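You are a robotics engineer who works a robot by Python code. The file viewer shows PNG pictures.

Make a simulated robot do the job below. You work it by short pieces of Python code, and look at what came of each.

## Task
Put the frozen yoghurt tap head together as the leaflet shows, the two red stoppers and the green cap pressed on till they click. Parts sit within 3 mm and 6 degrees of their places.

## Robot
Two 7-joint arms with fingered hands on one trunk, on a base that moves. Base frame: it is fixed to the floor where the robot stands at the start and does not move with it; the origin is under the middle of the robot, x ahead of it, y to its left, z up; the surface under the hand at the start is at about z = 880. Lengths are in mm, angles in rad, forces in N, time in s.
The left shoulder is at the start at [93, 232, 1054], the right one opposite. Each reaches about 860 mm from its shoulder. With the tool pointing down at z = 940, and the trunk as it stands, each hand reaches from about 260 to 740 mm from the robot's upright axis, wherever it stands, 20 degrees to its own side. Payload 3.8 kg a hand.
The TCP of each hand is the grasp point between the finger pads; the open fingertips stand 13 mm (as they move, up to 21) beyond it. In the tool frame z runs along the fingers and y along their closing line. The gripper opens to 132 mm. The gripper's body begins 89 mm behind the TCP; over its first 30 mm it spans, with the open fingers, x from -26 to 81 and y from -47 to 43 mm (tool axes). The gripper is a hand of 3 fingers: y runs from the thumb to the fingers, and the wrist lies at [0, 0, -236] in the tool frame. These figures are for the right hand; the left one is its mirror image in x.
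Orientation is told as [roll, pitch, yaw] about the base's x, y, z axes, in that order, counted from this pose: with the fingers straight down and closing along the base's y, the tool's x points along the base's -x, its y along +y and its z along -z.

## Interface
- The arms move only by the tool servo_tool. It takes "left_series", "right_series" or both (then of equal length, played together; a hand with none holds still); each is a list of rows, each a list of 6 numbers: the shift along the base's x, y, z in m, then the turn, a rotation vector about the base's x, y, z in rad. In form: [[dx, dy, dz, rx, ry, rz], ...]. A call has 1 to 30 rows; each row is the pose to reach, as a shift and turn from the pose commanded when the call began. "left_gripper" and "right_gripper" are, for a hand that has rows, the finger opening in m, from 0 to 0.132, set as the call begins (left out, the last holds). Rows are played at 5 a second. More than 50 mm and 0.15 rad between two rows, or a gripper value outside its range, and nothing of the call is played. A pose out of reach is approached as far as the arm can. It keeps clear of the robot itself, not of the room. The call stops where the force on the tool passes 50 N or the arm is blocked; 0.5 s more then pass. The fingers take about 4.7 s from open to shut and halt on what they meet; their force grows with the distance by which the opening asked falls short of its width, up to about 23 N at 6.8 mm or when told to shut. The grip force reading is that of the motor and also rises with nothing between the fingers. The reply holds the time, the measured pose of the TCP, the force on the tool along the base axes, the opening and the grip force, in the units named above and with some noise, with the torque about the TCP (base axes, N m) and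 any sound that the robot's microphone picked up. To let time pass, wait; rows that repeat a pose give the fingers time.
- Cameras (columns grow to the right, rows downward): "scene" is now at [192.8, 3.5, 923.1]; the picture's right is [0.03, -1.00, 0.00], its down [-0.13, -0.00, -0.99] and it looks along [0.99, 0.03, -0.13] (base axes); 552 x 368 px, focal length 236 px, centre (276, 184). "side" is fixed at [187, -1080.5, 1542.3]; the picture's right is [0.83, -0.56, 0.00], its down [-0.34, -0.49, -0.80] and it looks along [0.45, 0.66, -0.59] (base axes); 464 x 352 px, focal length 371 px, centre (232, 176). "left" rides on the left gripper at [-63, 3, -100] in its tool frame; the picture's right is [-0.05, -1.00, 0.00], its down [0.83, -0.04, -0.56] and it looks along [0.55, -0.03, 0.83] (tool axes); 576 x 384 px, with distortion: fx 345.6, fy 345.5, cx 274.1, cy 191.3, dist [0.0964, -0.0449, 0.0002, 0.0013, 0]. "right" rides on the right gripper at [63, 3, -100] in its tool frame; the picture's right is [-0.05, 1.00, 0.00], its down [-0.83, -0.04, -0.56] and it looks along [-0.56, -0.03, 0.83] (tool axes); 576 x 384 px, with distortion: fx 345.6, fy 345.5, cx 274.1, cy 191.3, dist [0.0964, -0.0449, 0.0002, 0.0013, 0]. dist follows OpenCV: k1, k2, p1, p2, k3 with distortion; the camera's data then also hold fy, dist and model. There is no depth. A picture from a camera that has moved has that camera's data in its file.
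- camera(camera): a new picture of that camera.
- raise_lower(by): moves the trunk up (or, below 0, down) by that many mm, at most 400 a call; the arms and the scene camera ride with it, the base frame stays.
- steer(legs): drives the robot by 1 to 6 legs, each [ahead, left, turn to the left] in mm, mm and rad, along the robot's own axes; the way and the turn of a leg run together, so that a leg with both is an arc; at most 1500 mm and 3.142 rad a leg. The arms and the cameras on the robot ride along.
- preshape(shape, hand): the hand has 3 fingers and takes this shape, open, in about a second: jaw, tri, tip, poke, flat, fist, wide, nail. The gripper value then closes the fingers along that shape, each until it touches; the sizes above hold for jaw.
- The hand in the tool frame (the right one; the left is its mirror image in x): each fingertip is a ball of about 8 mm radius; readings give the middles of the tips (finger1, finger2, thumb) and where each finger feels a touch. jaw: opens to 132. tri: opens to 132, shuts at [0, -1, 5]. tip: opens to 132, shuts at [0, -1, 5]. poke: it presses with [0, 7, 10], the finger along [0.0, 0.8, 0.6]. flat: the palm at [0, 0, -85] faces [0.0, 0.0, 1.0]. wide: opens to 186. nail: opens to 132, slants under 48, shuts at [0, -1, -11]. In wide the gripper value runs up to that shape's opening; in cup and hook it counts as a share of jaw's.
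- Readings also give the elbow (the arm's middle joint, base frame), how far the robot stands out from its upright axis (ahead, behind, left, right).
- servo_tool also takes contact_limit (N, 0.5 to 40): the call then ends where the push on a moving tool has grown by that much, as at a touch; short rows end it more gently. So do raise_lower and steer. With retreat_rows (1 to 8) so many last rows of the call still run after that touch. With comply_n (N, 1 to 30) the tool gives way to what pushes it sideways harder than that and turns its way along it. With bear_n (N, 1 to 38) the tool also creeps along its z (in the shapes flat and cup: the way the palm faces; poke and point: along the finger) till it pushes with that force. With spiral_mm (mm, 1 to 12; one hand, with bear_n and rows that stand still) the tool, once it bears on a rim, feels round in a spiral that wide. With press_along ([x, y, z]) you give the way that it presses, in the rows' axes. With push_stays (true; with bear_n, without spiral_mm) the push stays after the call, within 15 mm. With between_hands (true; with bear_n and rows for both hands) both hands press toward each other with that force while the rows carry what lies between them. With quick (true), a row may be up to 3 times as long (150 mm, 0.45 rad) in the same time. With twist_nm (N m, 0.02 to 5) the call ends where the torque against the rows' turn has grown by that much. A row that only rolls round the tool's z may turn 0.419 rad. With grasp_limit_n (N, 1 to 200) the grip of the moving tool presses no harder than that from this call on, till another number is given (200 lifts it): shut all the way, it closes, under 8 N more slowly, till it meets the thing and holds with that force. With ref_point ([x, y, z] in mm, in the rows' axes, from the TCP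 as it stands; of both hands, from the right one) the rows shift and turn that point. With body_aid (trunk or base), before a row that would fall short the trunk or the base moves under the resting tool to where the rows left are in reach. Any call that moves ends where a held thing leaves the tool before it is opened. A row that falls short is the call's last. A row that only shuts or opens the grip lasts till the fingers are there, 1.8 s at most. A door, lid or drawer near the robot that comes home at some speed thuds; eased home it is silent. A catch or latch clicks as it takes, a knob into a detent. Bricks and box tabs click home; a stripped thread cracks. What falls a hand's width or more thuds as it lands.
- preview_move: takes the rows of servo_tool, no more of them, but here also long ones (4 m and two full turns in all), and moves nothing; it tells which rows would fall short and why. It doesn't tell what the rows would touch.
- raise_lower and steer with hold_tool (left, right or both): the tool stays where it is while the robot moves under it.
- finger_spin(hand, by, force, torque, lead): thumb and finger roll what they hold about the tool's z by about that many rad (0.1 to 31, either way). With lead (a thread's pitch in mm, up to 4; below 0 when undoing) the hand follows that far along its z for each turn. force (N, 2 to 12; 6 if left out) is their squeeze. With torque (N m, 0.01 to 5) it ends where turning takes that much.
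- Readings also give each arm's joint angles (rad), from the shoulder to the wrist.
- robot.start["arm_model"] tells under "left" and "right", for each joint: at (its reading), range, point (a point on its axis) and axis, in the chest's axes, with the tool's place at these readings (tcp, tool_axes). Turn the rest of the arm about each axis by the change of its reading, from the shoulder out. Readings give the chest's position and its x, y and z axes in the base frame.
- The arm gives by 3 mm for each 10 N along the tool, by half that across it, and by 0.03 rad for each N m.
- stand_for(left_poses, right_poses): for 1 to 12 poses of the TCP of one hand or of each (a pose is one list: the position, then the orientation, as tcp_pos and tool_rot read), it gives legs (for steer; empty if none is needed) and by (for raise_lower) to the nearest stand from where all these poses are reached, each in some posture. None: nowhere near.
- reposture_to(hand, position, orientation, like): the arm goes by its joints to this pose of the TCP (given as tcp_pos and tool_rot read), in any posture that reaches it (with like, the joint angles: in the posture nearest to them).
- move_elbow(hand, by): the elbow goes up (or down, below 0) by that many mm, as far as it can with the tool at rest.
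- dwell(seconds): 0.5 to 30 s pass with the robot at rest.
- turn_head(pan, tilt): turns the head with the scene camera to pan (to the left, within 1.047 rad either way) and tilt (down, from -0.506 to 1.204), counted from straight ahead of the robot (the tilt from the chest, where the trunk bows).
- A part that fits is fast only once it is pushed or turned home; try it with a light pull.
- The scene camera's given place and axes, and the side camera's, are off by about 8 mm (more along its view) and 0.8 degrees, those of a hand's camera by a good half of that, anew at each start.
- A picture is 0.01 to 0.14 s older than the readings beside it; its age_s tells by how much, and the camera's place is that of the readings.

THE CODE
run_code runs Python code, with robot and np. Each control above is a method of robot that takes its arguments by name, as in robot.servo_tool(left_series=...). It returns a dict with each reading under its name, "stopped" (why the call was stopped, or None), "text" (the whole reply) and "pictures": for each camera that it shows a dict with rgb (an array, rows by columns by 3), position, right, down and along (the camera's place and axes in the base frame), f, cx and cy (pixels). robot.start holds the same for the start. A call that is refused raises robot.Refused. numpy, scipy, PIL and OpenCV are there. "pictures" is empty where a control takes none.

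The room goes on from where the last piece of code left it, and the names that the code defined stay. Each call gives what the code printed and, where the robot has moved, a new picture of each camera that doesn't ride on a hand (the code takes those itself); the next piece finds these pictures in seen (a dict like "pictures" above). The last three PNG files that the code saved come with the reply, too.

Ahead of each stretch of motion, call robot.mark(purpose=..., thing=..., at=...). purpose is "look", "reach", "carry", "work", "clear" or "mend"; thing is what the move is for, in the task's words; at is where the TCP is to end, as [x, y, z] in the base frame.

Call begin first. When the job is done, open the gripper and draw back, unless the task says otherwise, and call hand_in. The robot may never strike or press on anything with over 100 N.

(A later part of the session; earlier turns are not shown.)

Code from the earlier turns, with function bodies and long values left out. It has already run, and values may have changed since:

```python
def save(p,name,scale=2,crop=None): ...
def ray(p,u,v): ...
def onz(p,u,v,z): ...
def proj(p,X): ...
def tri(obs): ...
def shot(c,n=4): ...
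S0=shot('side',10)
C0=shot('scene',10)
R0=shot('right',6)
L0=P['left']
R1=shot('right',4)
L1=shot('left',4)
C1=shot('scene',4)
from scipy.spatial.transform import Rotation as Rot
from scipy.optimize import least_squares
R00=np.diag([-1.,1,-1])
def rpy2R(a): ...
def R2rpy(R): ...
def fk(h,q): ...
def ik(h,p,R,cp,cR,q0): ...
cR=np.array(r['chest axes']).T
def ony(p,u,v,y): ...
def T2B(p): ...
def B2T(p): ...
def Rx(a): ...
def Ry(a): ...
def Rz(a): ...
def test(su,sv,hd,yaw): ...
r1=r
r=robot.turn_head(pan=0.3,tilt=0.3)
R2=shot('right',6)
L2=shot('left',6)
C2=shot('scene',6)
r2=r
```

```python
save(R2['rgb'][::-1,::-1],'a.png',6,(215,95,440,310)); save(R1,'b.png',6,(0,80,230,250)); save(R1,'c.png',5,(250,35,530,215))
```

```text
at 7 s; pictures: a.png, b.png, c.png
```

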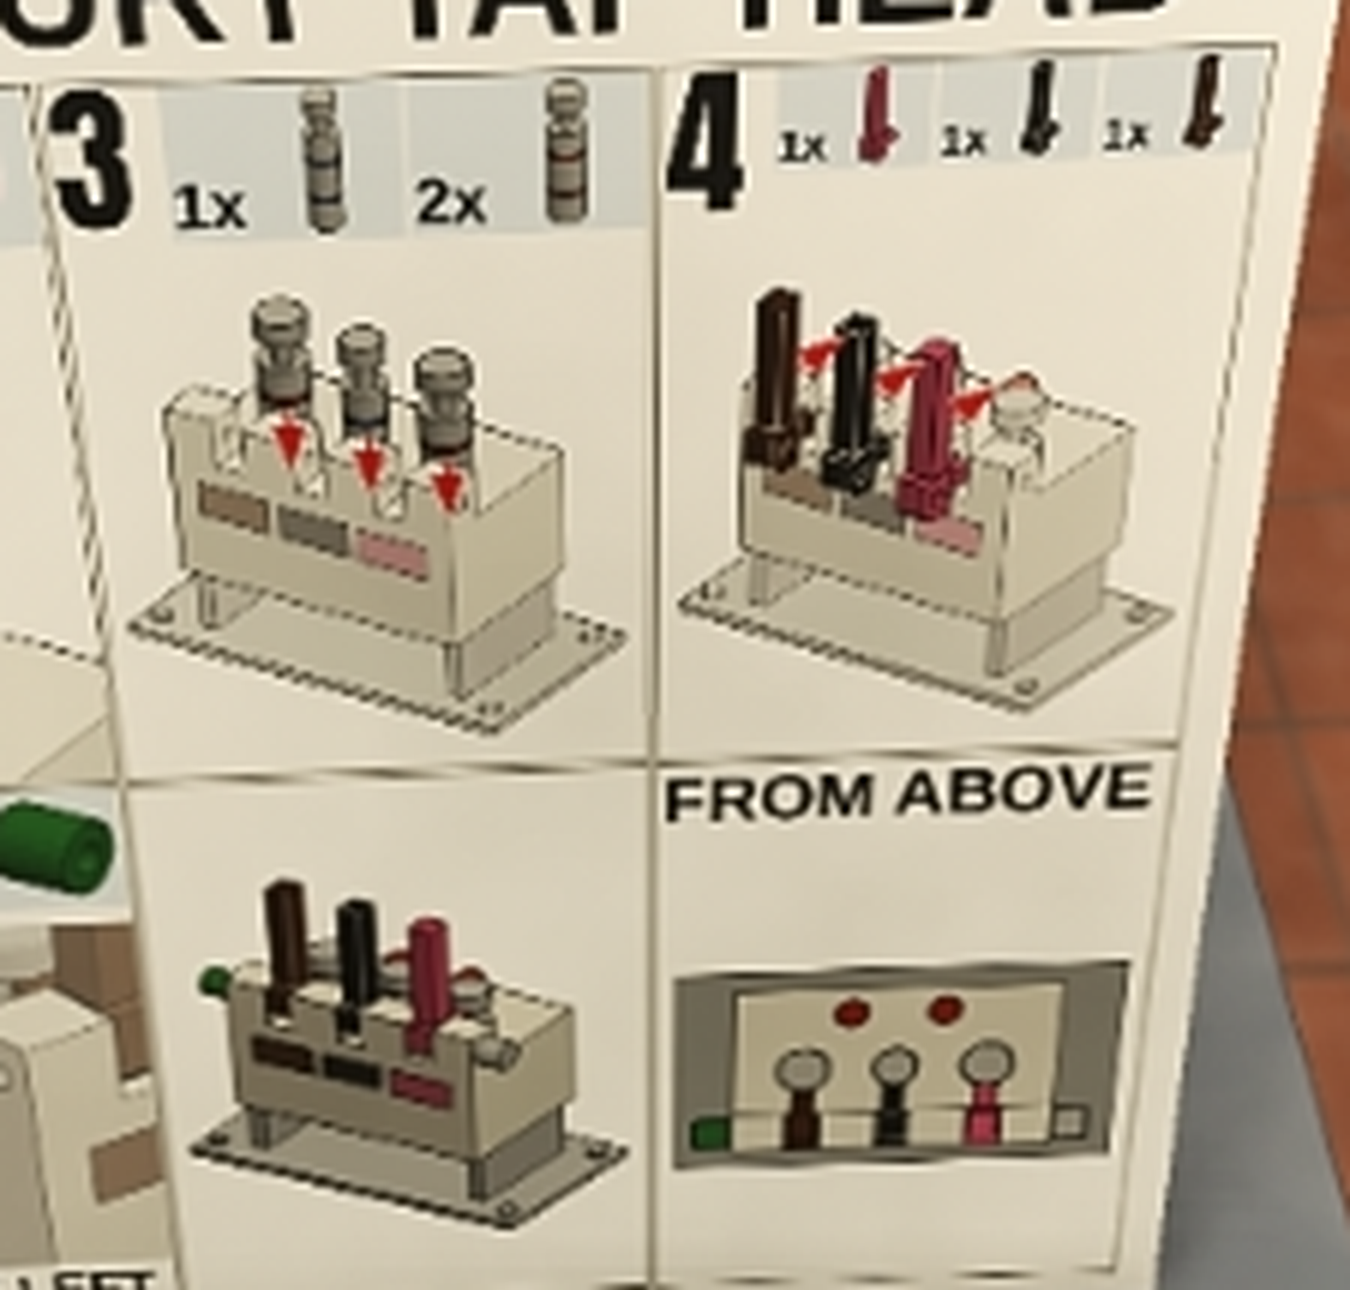

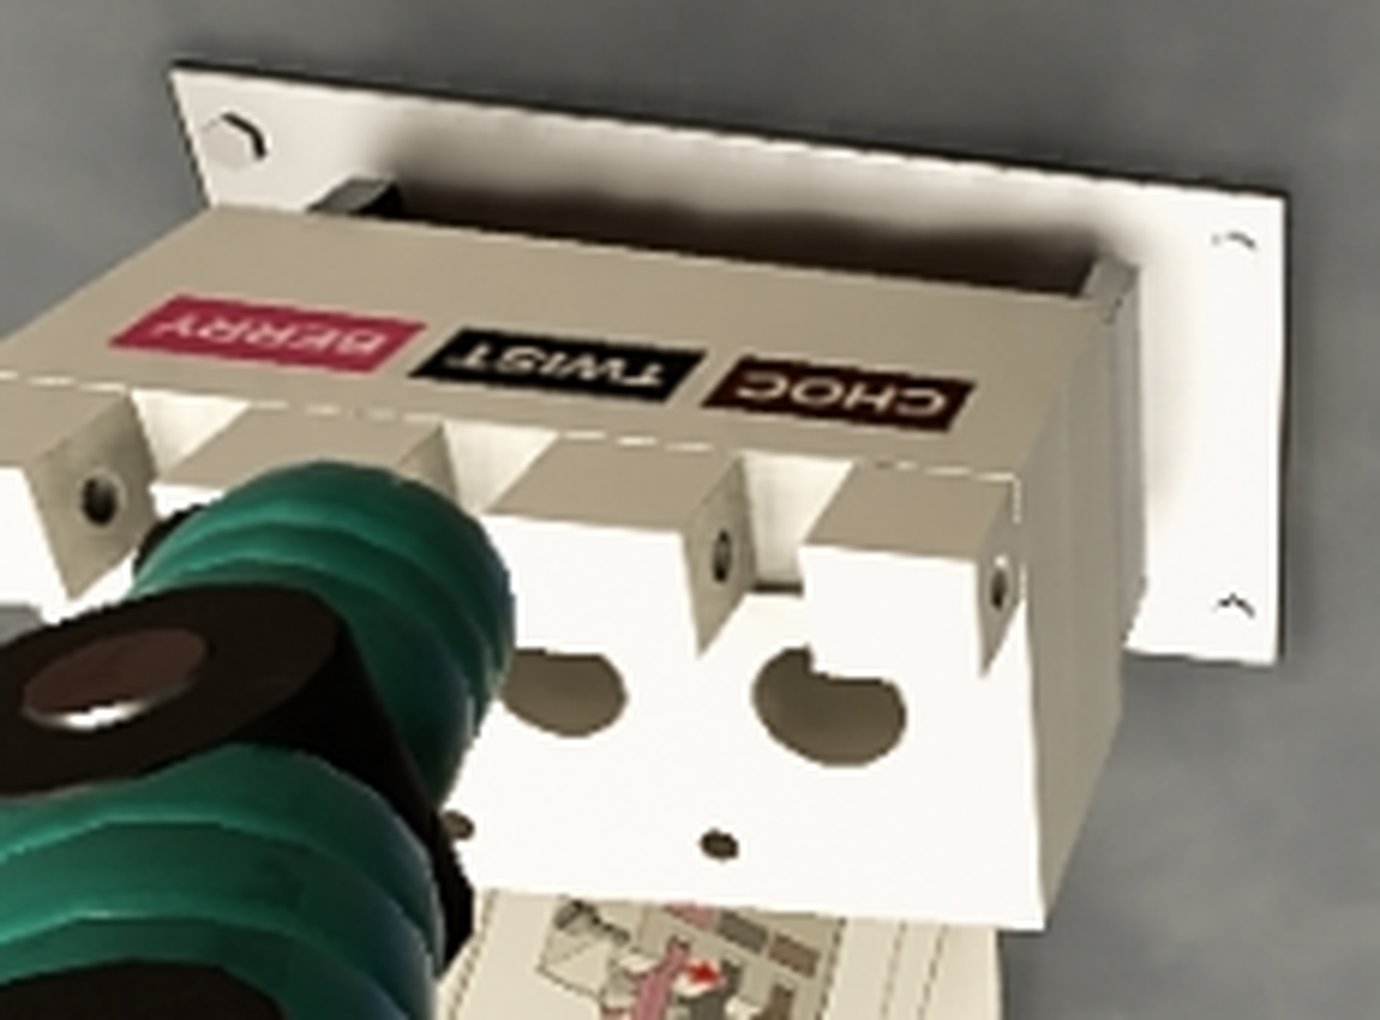

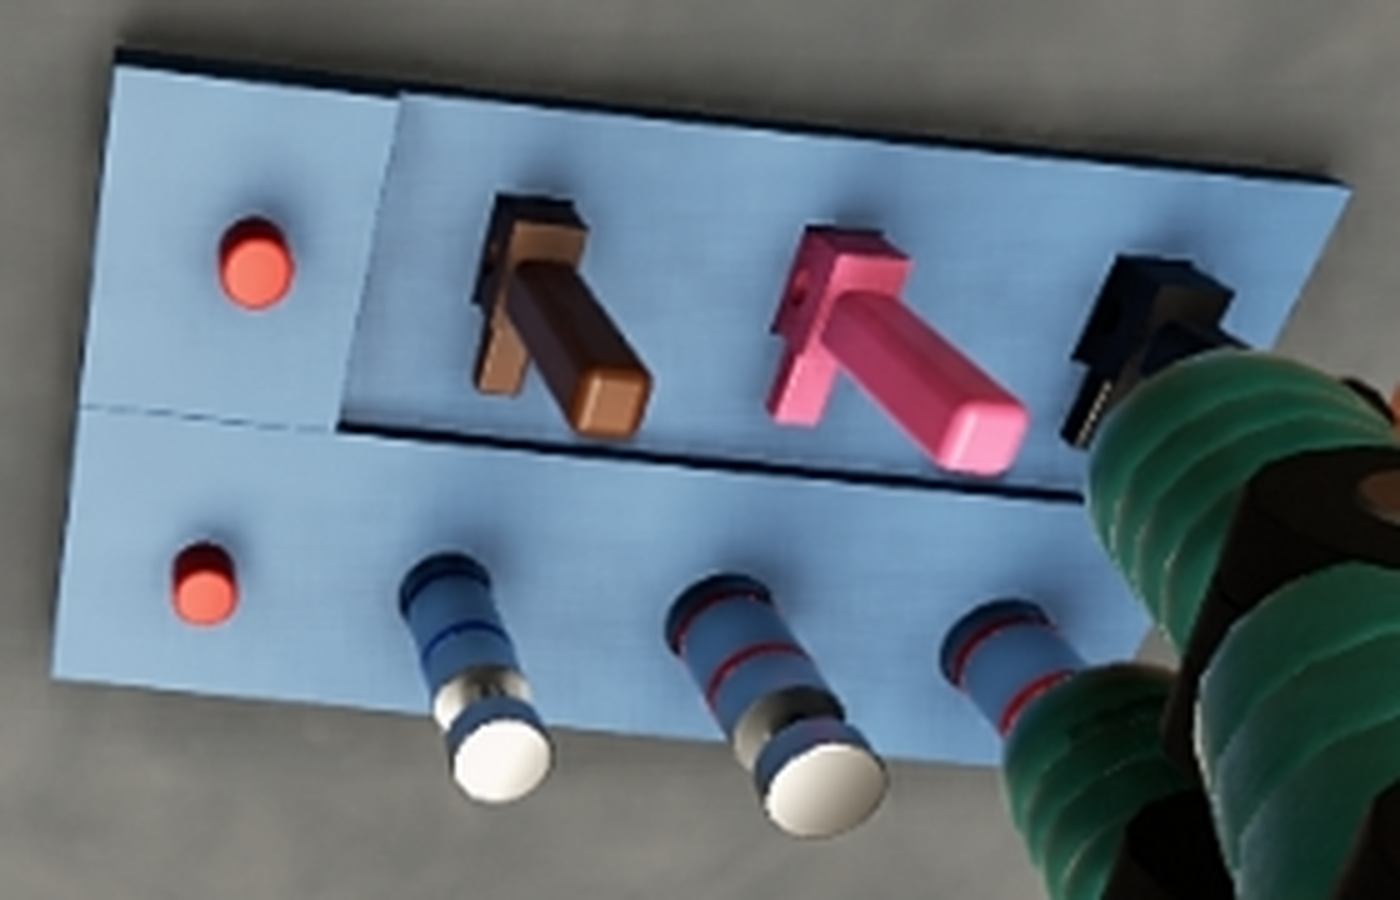

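```python
IM={'L2':(L2,'left'),'C2':(C2,'scene'),'R1':(R1,'right'),'R0':(R0,'right'),'R2':(R2,'right'),'C1':(C1,'scene'),'C0':(C0,'scene'),'L0':(L0,'left'),'L1':(L1,'left'),'S0':(S0,'side')}
OB=[]
def add(im,s,x0,y0,sig=0.5,**pts):
    for n,(U,V) in pts.items(): OB.append((im,n,U/s+x0,V/s+y0,sig))
add('L2',5,300,30,pBL=(112,57),pBR=(1069,95),pFL=(51,530),tBL=(325,256),tBR=(1240,293),h0=(622.5,350),h1=(876,360),b0=(452,514),b1=(688,524),b2=(928,533),
    eF0=(251,798),eF1=(385,803),eF2=(467,806),eF3=(615,816),eF4=(700,820),eF5=(850,828),eB0=(270,692),eB2=(497,702),eB4=(740,714),eB5=(895,719),bBL=(256,156))
add('C2',4.5,245,135,pFL=(33,716),pFR=(1266,1015),bFL=(172,556),bFR=(1099,729),tFL=(175,227),tFR=(1234,330),eF0=(177,86),eF1=(321,94),eF2=(421,100),eF3=(600,110),eF4=(718,117),eF5=(929,129),eF6=(1070,138),eF7=(1297,150),eB6=(1004,104),
    l0a=(248,301),l0b=(468,324),l0c=(459,425),l0d=(243,394),l1a=(501,329),l1b=(756,358),l1c=(737,465),l1d=(491,430),l2a=(796,364),l2b=(1093,397),l2c=(1058,512),l2d=(774,471),eh6=(1013,201))
add('C2',5.5,0,160,trFR=(669,1009),trBR=(1245,422),trFRb=(694,1116),trS=(332,886),trM=(765,565))
add('C2',5.5,0,160,sig=0.8,stA=(676,667),stB=(1011,415),pB=(730,107),pR1=(482,80),pR2=(268,60),lvBr=(260,228))
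add('R1',6,0,80,pFR=(171,70),pFL=(1285,198),pBL=(1277,663),tFL=(1018,477),tBL=(1044,929),h0=(719,845),eF0=(976,561),eF1=(802,543),eF2=(682,531),eB0=(984,680),eB2=(698,657),eh0=(999,588),eh2=(722,558),eh6=(98,499),
    l0a=(946,432),l0b=(701,406),l0c=(738,355),l0d=(976,380),l1a=(667,402),l1b=(408,377),l1c=(459,326),l1d=(707,351),l2a=(375,373),l2b=(108,346),l2c=(173,295),l2d=(427,323))
add('R1',5,250,35,trFR=(115,65),trBR=(52,678),trS=(399,99),trM=(337,432),trFL=(1352,187),trFRb=(118,46))
add('R1',5,250,35,sig=0.8,stA=(256,273),stB=(205,597),pB=(502,760),pR1=(825,789),lvBr=(611,402),lvPk=(984,438))
add('R0',2,0,0,sig=0.8,trFR=(546,165),trBR=(514,455),trS=(698,179),trM=(663,341),pFL=(395,316),pBL=(396,494),tFL=(256,488),tBL=(280,658),bFL=(312,375),stA=(622,270),stB=(593,423),pB=(757,536),lvBr=(828,366),eh0=(243,541),eF0=(226,546),cap=(374.6,685.6))
add('R1',2,0,0,sig=0.8,cap=(405,552),tblB=(841,624))
add('L2',2,0,0,sig=0.8,trFR=(520,386),trBR=(528,170),trS=(433,382),trM=(429,285),trBL=(35,137),stA=(467,349),stB=(465.5,237),pB=(330,276),pR1=(186,267),lvBr=(347,409),lvPk=(219,405))
for n,(U,V) in dict(tBR=(332,854),h1=(133,915.5),pBR=(506,878),lfTR=(1106,168)).items(): OB.append(('R2',n,576-U/2.5,384-V/2.5,0.6))
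add('C1',2,0,0,sig=0.8,trFR=(918,574),trFL=(501,541),trFRb=(917,600),trBR=(837,484),trBL=(544,464),stA=(838,520),stB=(802,478),pB=(731,407),pR1=(648,402),pR2=(572,398),lvBr=(751,426),lvPk=(650,420),lvBk=(555,417),tbl=(403,607),pBL=(877,485),tFL=(1008,399),bFL=(994,490),cap=(831,430),l0a=(1021,417),l0c=(1078,444),eF0=(1012,366))
add('C0',4,230,50,sig=0.8,trFR=(932,450),trFL=(83,462),trFRb=(930,510),stA=(766,399),stB=(691,399),lvBr=(592,205),lvPk=(384,213),lvBk=(192,218),tFL=(1098,181),tBL=(945,228),bFL=(1073,376),eh0=(1079,149),l0a=(1137,213),l0d=(1130,267),l0b=(1262,211),l0c=(1255,265))
add('L0',2,0,0,sig=0.8,tbl=(662,164),trFL=(838,18));add('L1',2,0,0,sig=0.8,tbl=(637,100))
add('S0',7,130,90,sig=0.8,pFR=(803,1025),pBR=(1119,915),pFL=(548,652),trFR=(274,586),trFL=(91,281),h0=(877,451),h1=(944,521),b0=(763,443),b1=(822,510),b2=(889,582),tBL=(839,364),tBR=(1070,603),bFR=(792,865),eh7=(830,636),stA=(329,482),stB=(523,433))
add('S0',3,0,0,sig=0.8,tbl=(362,395),tblB=(768,308))
BP0=dict(ox=596,oy=-448,oz=1012,yaw=-0.16,W=89,D=110,H=85,eh=28,ed=28,pit=52,sw=10,ba=57,ha=93,hb=26,ra=14,rz=14,pf=-10,pb=120,pw=119,pz=-129,lw=23,lt=-12,lb=-32)
def bodypts(b):
    d={}
    for s,n in ((1,'L'),(-1,'R')):
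        d['pF'+n]=(b['pf'],s*b['pw'],b['pz']);d['pB'+n]=(b['pb'],s*b['pw'],b['pz'])
        d['tF'+n]=(0,s*b['W'],0);d['tB'+n]=(b['D'],s*b['W'],0);d['bF'+n]=(0,s*b['W'],-b['H']);d['bB'+n]=(b['D'],s*b['W'],-b['H'])
    ys=[b['W'],b['pit']+b['sw'],b['pit']-b['sw'],b['sw'],-b['sw'],-b['pit']+b['sw'],-b['pit']-b['sw'],-b['W']]
    for i,y in enumerate(ys):
        d[f'eF{i}']=(0,y,b['eh']);d[f'eB{i}']=(b['ed'],y,b['eh']);d[f'eh{i}']=(b['ra'],y,b['rz']);d[f'ef{i}']=(0,y,0);d[f'eb{i}']=(b['ed'],y,0)
    for i in range(3):
        y=b['pit']*(1-i);d[f'b{i}']=(b['ba'],y,0)
        d[f'l{i}a']=(-.3,y+b['lw'],b['lt']);d[f'l{i}b']=(-.3,y-b['lw'],b['lt']);d[f'l{i}c']=(-.3,y-b['lw'],b['lb']);d[f'l{i}d']=(-.3,y+b['lw'],b['lb'])
    d['h0']=(b['ha'],b['hb'],0);d['h1']=(b['ha'],-b['hb'],0)
    R=Rz(np.degrees(b['yaw']));o=np.array([b['ox'],b['oy'],b['oz']])
    return {k:R@np.array(v)+o for k,v in d.items()}
def corr(p,m,e=None):
    R=np.stack([p['right'],p['down'],p['along']],1);U,_,Vt=np.linalg.svd(R);R=U@Vt
    if e is not None: m=m+e
    q=dict(p);q['position']=p['position']+R@m[:3];R=R@Rot.from_rotvec(m[3:6]/1000).as_matrix()
    q['right'],q['down'],q['along']=R.T;return q
def proj(p,X):
    X=np.atleast_2d(np.array(X,float))-p['position']
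    z=X@p['along'];x=X@p['right']/z;y=X@p['down']/z
    if 'dist' in p:
        k1,k2,p1,p2,k3=p['dist'];r2=np.minimum(x*x+y*y,2.5);k=1+k1*r2+k2*r2*r2
        x,y=x*k+2*p1*x*y+p2*(r2+2*x*x),y*k+p1*(r2+2*y*y)+2*p2*x*y
    return np.stack([p['cx']+p['f']*x,p['cy']+p.get('fy',p['f'])*y],1)
CAMS=['left','right','scene','side']
BP=dict(BP0);MT={c:np.zeros(6) for c in CAMS};FP={};EE={}
EXTRA=[]
def BA(verbose=True):
    global BP,MT,FP,EE,PTS
    bk=list(BP);bn=bodypts(BP)
    fn=sorted({o[1] for o in OB if o[1] not in bn});fn=[n for n in fn if sum(o[1]==n for o in OB)>1]
    for n in fn:
        if n not in FP: FP[n]=tri([(IM[o[0]][0],o[2],o[3]) for o in OB if o[1]==n])[0]
    ims=list(IM)
    by={i:[o for o in OB if o[0]==i and (o[1] in bn or o[1] in fn)] for i in ims}
    x0=np.r_[[BP[k] for k in bk],np.concatenate([MT[c] for c in CAMS]),np.concatenate([FP[n] for n in fn]),np.concatenate([EE.get(i,np.zeros(6)) for i in ims])]
    def un(x):
        k=len(bk);b=dict(zip(bk,x[:k]));m=dict(zip(CAMS,x[k:k+24].reshape(4,6)));k+=24
        f=dict(zip(fn,x[k:k+3*len(fn)].reshape(-1,3)));k+=3*len(fn)
        return b,m,f,dict(zip(ims,x[k:].reshape(-1,6)))
    def res(x,show=False):
        b,m,f,e=un(x);pts={**bodypts(b),**f};out=[]
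        for i in ims:
            out.append(e[i]/np.array([.5,.5,.5,1,1,1]))
            if not by[i]: continue
            p=corr(IM[i][0],m[IM[i][1]],e[i]);a=np.array([o[2:] for o in by[i]])
            d=proj(p,[pts[o[1]] for o in by[i]])-a[:,:2];out.append((d/a[:,2:]).ravel())
            if show: print(i,'rms %.2f'%np.sqrt((d**2).mean()),e[i].round(1),[(o[1],dd.round(1).tolist()) for o,dd in zip(by[i],d) if np.abs(dd).max()>1.2])
        for c in CAMS: out.append(m[c]/(np.array([3,3,4,6,6,6]) if c in('left','right') else np.array([6,6,10,10,10,10])))
        for fx in EXTRA: out.append(np.atleast_1d(fx(b,m,pts)))
        return np.concatenate(out)
    s=least_squares(res,x0,loss='soft_l1',f_scale=2,x_scale='jac',max_nfev=30)
    BP,MT,f,EE=un(s.x);FP.update(f);PTS={**bodypts(BP),**FP}
    sd=un(np.sqrt(np.diag(np.linalg.pinv(s.jac.T@s.jac))))
    if verbose:
        res(s.x,True);print({k:round(float(v),3 if k=='yaw' else 1) for k,v in BP.items()},[round(sd[0][k],3) for k in ['ox','oy','oz','yaw']])
        for c in CAMS: print(c,MT[c].round(1),sd[1][c].round(1))
        for n in fn: print(n,FP[n].round(1),B2T(FP[n]).round(1),sd[2][n].round(1))
BA()
print(np.std([robot.camera(camera='left')['pictures']['left']['position'] for i in range(6)],0))
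print(robot.camera(camera='left')['text'])
```

```text
L2 rms 0.37 [ 0.1 -0.1 -0.   0.2 -0.   0. ] [('trM', [-1.2, 0.1])]
C2 rms 0.27 [-0.  -0.2 -0.1  0.2  0.4  0.2] []
R1 rms 0.30 [-0.1 -1.8  0.8  2.   0.1  0.3] []
R0 rms 0.48 [ 0.1  1.2 -0.8 -1.5  0.2 -0.2] []
R2 rms 0.32 [-0.1  0.1 -0.  -0.3 -0.1 -0.1] []
C1 rms 0.99 [ 0.1  0.1  0.1 -0.3 -0.2 -0.2] [('trBR', [-3.7, -0.3]), ('tFL', [-2.9, 0.3]), ('bFL', [-2.2, -0.7]), ('eF0', [-2.5, -0.4])]
C0 rms 0.31 [-0.1  0.1  0.1 -0.1 -0.2 -0.1] []
L0 rms 0.27 [-0.  -0.1 -0.   0.2 -0.  -0. ] []
L1 rms 0.60 [-0.1  0.2  0.1 -0.5 -0.2 -0. ] []
S0 rms 0.18 [ 0.  0. -0.  0. -0.  0.] []
{'ox': 600.5, 'oy': -449.5, 'oz': 1013.1, 'yaw': -0.16, 'W': 87.8, 'D': 108.1, 'H': 79.1, 'eh': 29.6, 'ed': 25.8, 'pit': 50.0, 'sw': 9.5, 'ba': 55.5, 'ha': 92.3, 'hb': 25.0, 'ra': 13.1, 'rz': 15.7, 'pf': -9.2, 'pb': 119.5, 'pw': 119.1, 'pz': -125.3, 'lw': 22.0, 'lt': -14.1, 'lb': -35.7} [np.float64(2.024), np.float64(1.941), np.float64(2.393), np.float64(0.002)]
left [ -1.2  -1.9   2.5  -2.7 -13.1  -1.7] [2.1 2.3 2.2 3.1 2.4 1.9]
right [-0.   0.6 -3.3 -2.7  9.5  3.3] [2.  2.1 2.4 2.5 2.  1.5]
scene [-2.   1.6 -2.6 -7.9  1.2 -0.1] [2.  2.4 2.1 2.  1.5 1.3]
side [ 0.4  0.2 -2.7  4.6 -3.3  4.7] [3.8 4.  4.8 4.  3.8 4.3]
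cap [ 915.4 -393.7  901.7] [ 477.9 -438.3  901.7] [5.  2.7 4. ]
lvBk [601.5  16.  997.8] [103.7 -82.8 997.8] [5.  2.2 2.6]
lvBr [ 581.5 -142.6  997.3] [ 108.8 -242.5  997.3] [2.1 2.  2.4]
lvPk [594.1 -63.3 997.9] [ 108.9 -162.3  997.9] [2.2 2.1 2.5]
pB [ 674.1 -157.2  993. ] [ 202.5 -242.6  993. ] [2.2 2.1 2.5]
pR1 [686.5 -77.7 992.9] [ 202.3 -162.1  992.9] [2.2 2.1 2.5]
pR2 [698.4   0.7 992.7] [201.8 -82.7 992.7] [2.7 2.6 2.6]
stA [ 573.6 -211.9  921.6] [ 111.8 -312.2  921.6] [2.1 2.  2.5]
stB [ 662.  -226.4  922.2] [ 201.4 -312.7  922.2] [2.2 2.  2.5]
tbl [512.5 120.7 881.5] [ -0.5   6.7 881.5] [2.2 2.1 2.6]
tblB [1062.    33.1  881.5] [555.8   6.1 881.5] [7.9 4.6 6.5]
trBL [745.1  33.5 904.7] [242.8 -43.1 904.7] [2.4 2.5 2.9]
trBR [ 695.8 -272.1  904.5] [ 241.9 -352.6  904.5] [2.2 2.  2.6]
trFL [577.1  60.7 897.2] [ 72.6 -42.5 897.2] [2.1 2.  2.5]
trFR [ 528.1 -244.7  904.3] [  72.  -351.7  904.3] [2.  2.  2.4]
trFRb [ 527.5 -244.6  883.7] [  71.4 -351.7  883.7] [2.  2.  2.5]
trM [ 622.2 -189.   905.3] [ 156.3 -282.1  905.3] [2.2 2.1 2.5]
trS [ 538.6 -176.6  904.7] [  71.8 -282.8  904.7] [2.1 2.  2.5]
[0. 0. 0.]
taken
at 7 s; pictures: none, as the robot has not moved
```

```python
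TH=-0.160; RT=Rz(np.degrees(TH)); OT=np.array([600.5,-449.5,0.])
from scipy.spatial.transform import Slerp
from scipy.ndimage import gaussian_filter1d, map_coordinates
def camR(p):
    U,_,Vt=np.linalg.svd(np.stack([p['right'],p['down'],p['along']],1));return U@Vt
HE={'left':[],'right':[]}
def he_add(h,rd,p):
    R=rpy2R(rd[h+'_tool_rot']);HE[h].append((R.T@(p['position']-rd[h+'_tcp_pos']),R.T@camR(p)))
for h,l in (('left',[(robot.start,L0),(r1,L1),(r2,L2)]),('right',[(robot.start,R0),(r1,R1),(r2,R2)])):
    for rd,p in l: he_add(h,rd,p)
    print([a for a,b in HE[h]])
def tcp_of(h,p):
    t=np.mean([a for a,b in HE[h]],0);Rc=Rot.from_matrix([b for a,b in HE[h]]).mean().as_matrix()
    R=camR(p)@Rc.T;return p['position']-R@t,R
def pose(h):
    p,R=tcp_of(h,robot.camera(camera=h)['pictures'][h]);return B2T(p),RT.T@R
def mkrows(h,wps,R1=None,vmax=38,wmax=0.135,blend=25,rspan=(0,1),nmin=3,n=None,p0R0=None):
    p0,R0=p0R0 or pose(h);W=[p0]+[np.array(w,float) for w in wps]
    pts=[W[0]]
    for i in range(1,len(W)-1):
        a,b,c=W[i-1],W[i],W[i+1];la,lc=np.linalg.norm(a-b),np.linalg.norm(c-b)
        bl=blend[i-1] if hasattr(blend,'__len__') else blend
        A=b+(a-b)*min(bl/la,.5 if i>1 else .9);Cc=b+(c-b)*min(bl/lc,.5 if i<len(W)-2 else .9)
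        for t in np.linspace(0,1,15): pts.append((1-t)**2*A+2*t*(1-t)*b+t*t*Cc)
    pts.append(W[-1]);pts=np.array(pts);s=np.r_[0,np.cumsum(np.linalg.norm(np.diff(pts,axis=0),axis=1)+1e-9)]
    rv=np.zeros(3) if R1 is None else Rot.from_matrix(R1@R0.T).as_rotvec()
    tt=np.linspace(0,1,401);v=np.minimum(1,np.minimum(tt/.2,(1-tt)/.3));S=np.r_[0,np.cumsum(v[1:]+v[:-1])];pk=800/S[-1];S/=S[-1]
    if n is None: n=int(max(nmin,np.ceil(pk*s[-1]/vmax),np.ceil(pk*np.linalg.norm(rv)/(rspan[1]-rspan[0])/wmax)))
    f=np.interp(np.arange(1,n+1)/n,tt,S)
    X=np.stack([np.interp(f*s[-1],s,pts[:,k]) for k in range(3)],1);g=np.clip((f-rspan[0])/(rspan[1]-rspan[0]),0,1)
    return np.c_[(X-p0)@RT.T/1000,np.outer(g,RT@rv)].tolist()
LOG=[]
def rep(r,h):
    global last;last=r;LOG.append(r)
    pic=robot.camera(camera=h)['pictures'][h];he_add(h,r,pic);p,R=tcp_of(h,pic)
    print('t',r['time'],h,'T',B2T(p).round(2),'rpy',np.degrees(R2rpy(RT.T@R)).round(2),'F',(np.array(r[h+'_contact_force'])@RT).round(1),'M',(np.array(r[h+'_moment'])@RT).round(2),'w',r[h+'_grip_width'],'gf',r[h+'_grip_force'],'stop',r['stopped'])
    print('   tips',r[h+'_fingertips'],'q',r[h+'_joint angles'])
    known=set(robot.start)
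    ex=[l for l in r['text'].split('\n') if l.split(':')[0] not in known]
    if ex: print('   ',ex)
    return r
def go(h,wps,R1=None,grip=None,opts={},hold=0,**k):
    rows=mkrows(h,wps,R1,**k);rows+=[rows[-1]]*hold
    a={h+'_series':rows,**opts}
    if grip is not None: a[h+'_gripper']=grip/1000
    return rep(robot.servo_tool(**a),h)
def rel(h,d,n=3,grip=None,**opts):
    d=RT@np.array(d,float)/1000
    a={h+'_series':[list(d*(i+1)/n)+[0,0,0] for i in range(n)],**opts}
    if grip is not None: a[h+'_gripper']=grip/1000
    return rep(robot.servo_tool(**a),h)
def DOWN(y): return Rz(y)@R00
for n in ['stA','stB','pB','pR1','pR2','lvBr','lvPk','lvBk','cap']: print(n,B2T(FP[n]))
sB=B2T(FP['stB'])
rows=mkrows('left',[[sB[0],sB[1],1060],[sB[0],sB[1],955]],DOWN(-90),blend=70,rspan=(0,.85))
print(len(rows),robot.preview_move(left_series=rows)['text'])
robot.mark(purpose="reach",thing="red stopper",at=[662,-226,922])
go('left',[[sB[0],sB[1],1060],[sB[0],sB[1],955]],DOWN(-90),grip=34,blend=70,rspan=(0,.85))
L3=shot('left',6);C3=shot('scene',6);r3=last
save(L3,'a.png',2.4);save(C3,'b.png',5,(0,120,280,368))
```

```text
[array([ -63.004,    3.937, -100.267]), array([-62.315,   3.15 , -99.587]), array([-63.055,   3.08 , -99.477])]
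[array([  63.897,    4.262, -101.44 ]), array([  61.603,    2.921, -101.235]), array([  62.141,    2.997, -100.593])]
stA [-64.422 230.325 921.648]
stB [ 25.146 230.057 922.155]
pB [ 26.051 300.244 993.019]
pR1 [ 25.634 380.729 992.886]
pR2 [ 24.932 460.093 992.736]
lvBr [-67.621 300.003 997.273]
lvPk [-67.819 380.219 997.86 ]
lvBk [-73.159 459.736 997.824]
cap [302.003 105.258 901.715]
19 every row is in reach
left fingertips at the last pose, as now bent (base frame): [[733.0, -250.0, 950.0], [737.0, -227.0, 950.0], [588.0, -215.0, 951.0]]
t 11.5 left T [ 25.03 231.32 955.12] rpy [ -0.05   0.02 -89.87] F [ 1.  -0.4 -0.1] M [0.04 0.01 0.  ] w 34.4 gf 0.1 stop None
   tips [[-11.9, 24.3, 4.8], [12.6, 25.1, 5.3], [0.0, -26.3, 4.2]] q [1.583, 1.225, -1.429, 1.927, 1.676, -1.386, 1.023]
    ["left joints allow a turn about the tool's z of: [4.014, -1.92]"]
at 11 s; pictures: scene, side, a.png, b.png
```

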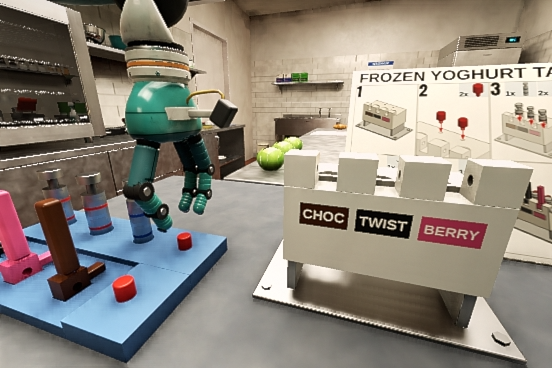

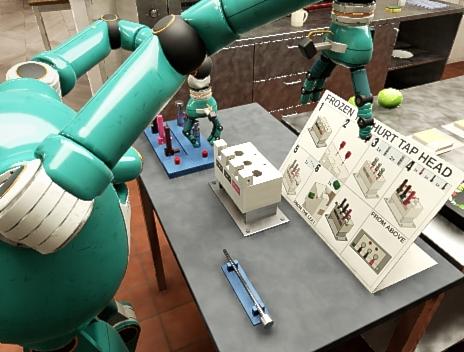

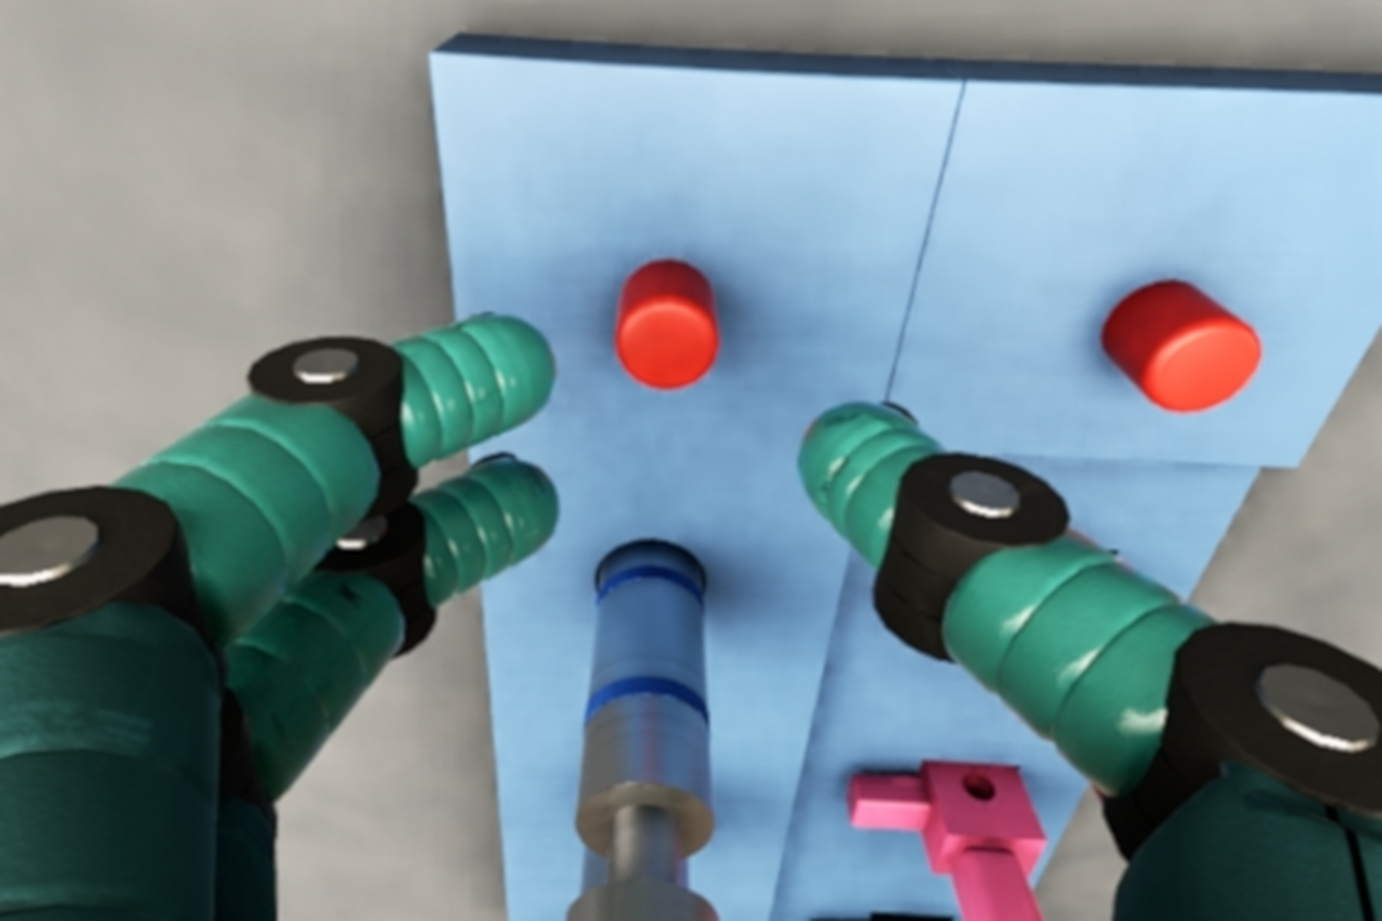

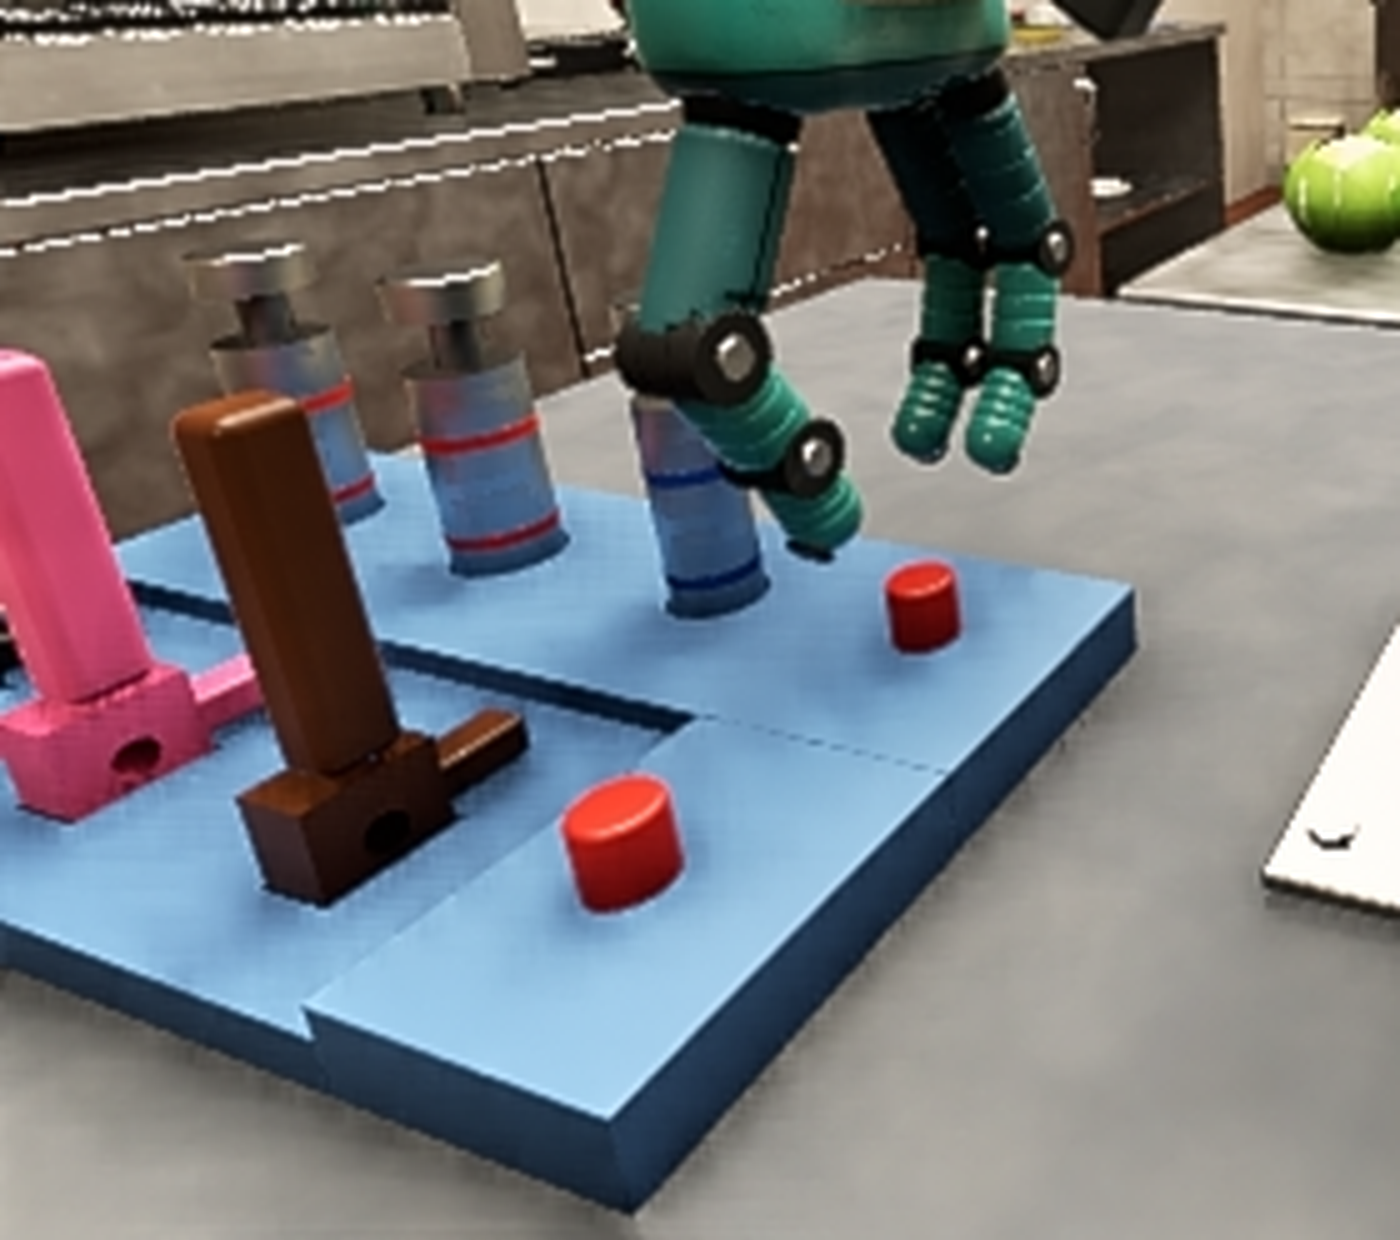

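```python
IM['L3']=(L3,'left');IM['C3']=(C3,'scene')
OB[:]=[o for o in OB if not(o[0]=='C1' and o[1] in('trBR','tFL','bFL','eF0'))]
add('L3',2.4,0,0,trBR=(430,53),trS=(1298,467),trBRb=(459,34))
add('L3',2.4,0,0,sig=0.8,stB=(667,340),stA=(1198,362))
add('C3',5,0,120,trFR=(608,1118),trBR=(1132,584),trFRb=(631,1215),trS=(302,1006),trM=(696,714),trBRb=(1138,648))
add('C3',5,0,120,sig=0.8,stA=(615,807),stB=(920,577))
add('L3',2.4,0,0,sig=1.2,f1_3=(499,371),f2_3=(508,509),th_3=(857,460))
add('C3',5,0,120,sig=0.6,f1_3=(993,445),f2_3=(920,433),th_3=(828,517))
p3,R3=tcp_of('left',L3)
def tipprior(names,p,R,w,s=0.6):
    X=[p+R@np.array(t) for t in([-12,w/2+7.8,5],[12,w/2+7.8,5],[0,-w/2-9,4.2])]
    return lambda b,m,pts: np.concatenate([(pts[n]-x)/s for n,x in zip(names,X) if n in pts])
EXTRA.append(tipprior(['f1_3','f2_3','th_3'],p3,R3,34.2))
BA()
print(np.mean([a for a,b in HE['left']],0))
```

```text
L2 rms 0.38 [ 0.1  0.   0.  -0.  -0.   0.2] [('trM', [-1.3, 0.2])]
C2 rms 0.29 [ 0.  -0.1 -0.1  0.2  0.3  0.2] []
R1 rms 0.30 [-0.  -1.6  0.8  2.   0.2  0.4] []
R0 rms 0.48 [ 0.1  1.2 -0.8 -1.6  0.2 -0.2] []
R2 rms 0.30 [-0.1  0.1 -0.  -0.2 -0.2 -0.1] []
C1 rms 0.34 [ 0.1  0.1 -0.2 -0.2  0.3 -0. ] []
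C0 rms 0.34 [-0.2  0.1  0.2 -0.1 -0.7 -0.2] []
L0 rms 0.28 [ 0.1 -0.1 -0.   0.1  0.1  0. ] []
L1 rms 0.55 [-0.1  0.2  0.1 -0.4 -0.2 -0. ] []
S0 rms 0.18 [ 0.   0.  -0.   0.  -0.   0.1] []
L3 rms 0.40 [-0.1 -0.2 -0.1  0.2 -0.1 -0.2] []
C3 rms 0.30 [ 0.   0.   0.1 -0.   0.1  0. ] []
{'ox': 601.5, 'oy': -450.0, 'oz': 1010.8, 'yaw': -0.161, 'W': 88.0, 'D': 108.0, 'H': 79.1, 'eh': 29.7, 'ed': 25.8, 'pit': 50.1, 'sw': 9.5, 'ba': 55.5, 'ha': 92.3, 'hb': 25.1, 'ra': 13.1, 'rz': 15.8, 'pf': -9.5, 'pb': 119.3, 'pw': 119.1, 'pz': -125.2, 'lw': 22.0, 'lt': -14.0, 'lb': -35.7} [np.float64(0.565), np.float64(0.55), np.float64(0.727), np.float64(0.002)]
left [ -1.2  -5.    3.5  -4.5 -12.5  -1.2] [0.7 0.8 0.8 2.4 2.  1.7]
right [-0.   0.6 -0.9 -1.4  8.5  3.8] [0.9 1.1 0.9 2.3 1.9 1.5]
scene [-1.7  3.2 -1.3 -8.7  2.5  0.6] [0.7 0.9 0.7 1.9 1.4 1.1]
side [ 0.8  0.9 -2.1  3.4 -2.7  5.9] [3.7 3.8 4.6 3.9 3.7 4.3]
cap [ 915.4 -394.3  899.6] [302.1 104.6 899.6] [4.4 1.9 3.2]
f1_3 [ 684.6 -240.3  950.1] [ 49.7 220.  950.1] [0.4 0.5 0.5]
f2_3 [ 688.4 -217.   950.1] [ 49.7 243.5 950.1] [0.4 0.5 0.5]
lvBk [602.9  15.3 995.7] [-71.7 459.3 995.7] [4.6 1.1 1.2]
lvBr [ 582.6 -143.   995.2] [-66.5 299.7 995.2] [0.7 0.6 0.9]
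lvPk [595.3 -63.9 995.8] [-66.6 379.9 995.8] [0.9 0.7 1. ]
pB [ 675.1 -157.8  990.8] [ 27.1 299.9 990.8] [0.8 0.7 1. ]
pR1 [687.6 -78.3 990.7] [ 26.8 380.3 990.7] [0.8 0.8 1. ]
pR2 [699.3  -0.3 990.7] [ 26.  459.2 990.7] [1.8 1.8 1.3]
stA [ 574.6 -212.6  919.1] [-63.3 229.8 919.1] [0.5 0.5 0.7]
stB [ 663.2 -227.3  919.7] [ 26.5 229.4 919.7] [0.5 0.6 0.9]
tbl [513.8 120.3 879.3] [-176.3  548.7  879.3] [0.9 0.8 1.3]
tblB [1063.7   32.5  878.2] [380.5 549.6 878.2] [7.4 4.2 5.8]
th_3 [ 636.8 -221.3  951. ] [ -0.5 231.1 951. ] [0.4 0.5 0.5]
trBL [746.2  32.5 902.6] [ 67.  499.1 902.6] [1.2 1.5 1.8]
trBR [ 696.3 -272.4  902.5] [ 66.4 190.1 902.5] [0.5 0.5 0.9]
trBRb [ 695.9 -272.4  881.7] [ 66.  190.1 881.7] [0.6 0.5 1.2]
trFL [578.3  60.3 895. ] [-103.1  499.8  895. ] [0.7 0.7 1. ]
trFR [ 528.9 -245.   902.2] [-103.3  190.4  902.2] [0.6 0.6 0.8]
trFRb [ 528.3 -245.   881.7] [-103.9  190.4  881.7] [0.6 0.6 0.9]
trM [ 623.1 -189.5  903.3] [-19.2 260.3 903.3] [0.7 0.7 0.9]
trS [ 539.6 -176.7  902.8] [-103.6  259.6  902.8] [0.5 0.6 0.7]
[-62.4     3.187 -99.909]
at 11 s; pictures: none, as the robot has not moved
```

```python
HEF={h:(np.mean([a for a,b in HE[h]],0),Rot.from_matrix([b for a,b in HE[h]]).mean().as_matrix()) for h in HE}
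def tcp_of(h,p):
    t,Rc=HEF[h];R=camR(p)@Rc.T;return p['position']-R@t,R
def cam(c,n=5): return corr(shot(c,n),MT[c])
def mark(p,t,at): robot.mark(purpose=p,thing=t,at=[float(round(x,1)) for x in T2B(at)])
mark("reach","red stopper",[24.5,229.7,918.3])
go('left',[[24.5,229.7,918.3]],DOWN(-90),vmax=14)
rel('left',[0,0,0],1,grip=0)
L4=cam('left');C4=cam('scene')
save(L4,'a.png',5,(170,90,400,280));save(C4,'b.png',8,(120,180,260,290))
```

```text
t 12.5 left T [ 23.84 227.99 918.42] rpy [ -0.04   0.02 -89.84] F [ 0.2  0.3 -1. ] M [-0.01  0.01 -0.02] w 34.4 gf 0.0 stop None
   tips [[-11.9, 24.3, 4.8], [12.6, 25.1, 5.3], [0.0, -26.3, 4.2]] q [1.52, 1.19, -1.454, 1.92, 1.606, -1.33, 1.042]
    ["left joints allow a turn about the tool's z of: [4.014, -1.92]"]
t 14.4 left T [ 23.71 228.14 918.6 ] rpy [ -0.04   0.   -89.85] F [-0.5 -0.4  0.2] M [-0.    0.01 -0.01] w 8.3 gf 17.6 stop None
   tips [[-11.7, 9.8, 4.8], [12.1, 13.1, 4.6], [0.2, -10.2, 2.8]] q [1.52, 1.192, -1.454, 1.92, 1.606, -1.328, 1.042]
    ['left_mean force: [-0.13, 0.06, 0.09]', 'left_touch: [[-5.6, 7.7, 4.9], [8.5, 8.5, 5.2], [0.9, -5.0, 4.6]]', 'right_mean force: [0.16, 0.08, -0.07]', "left joints allow a turn about the tool's z of: [4.014, -1.92]"]
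at 14 s; pictures: scene, side, a.png, b.png
```

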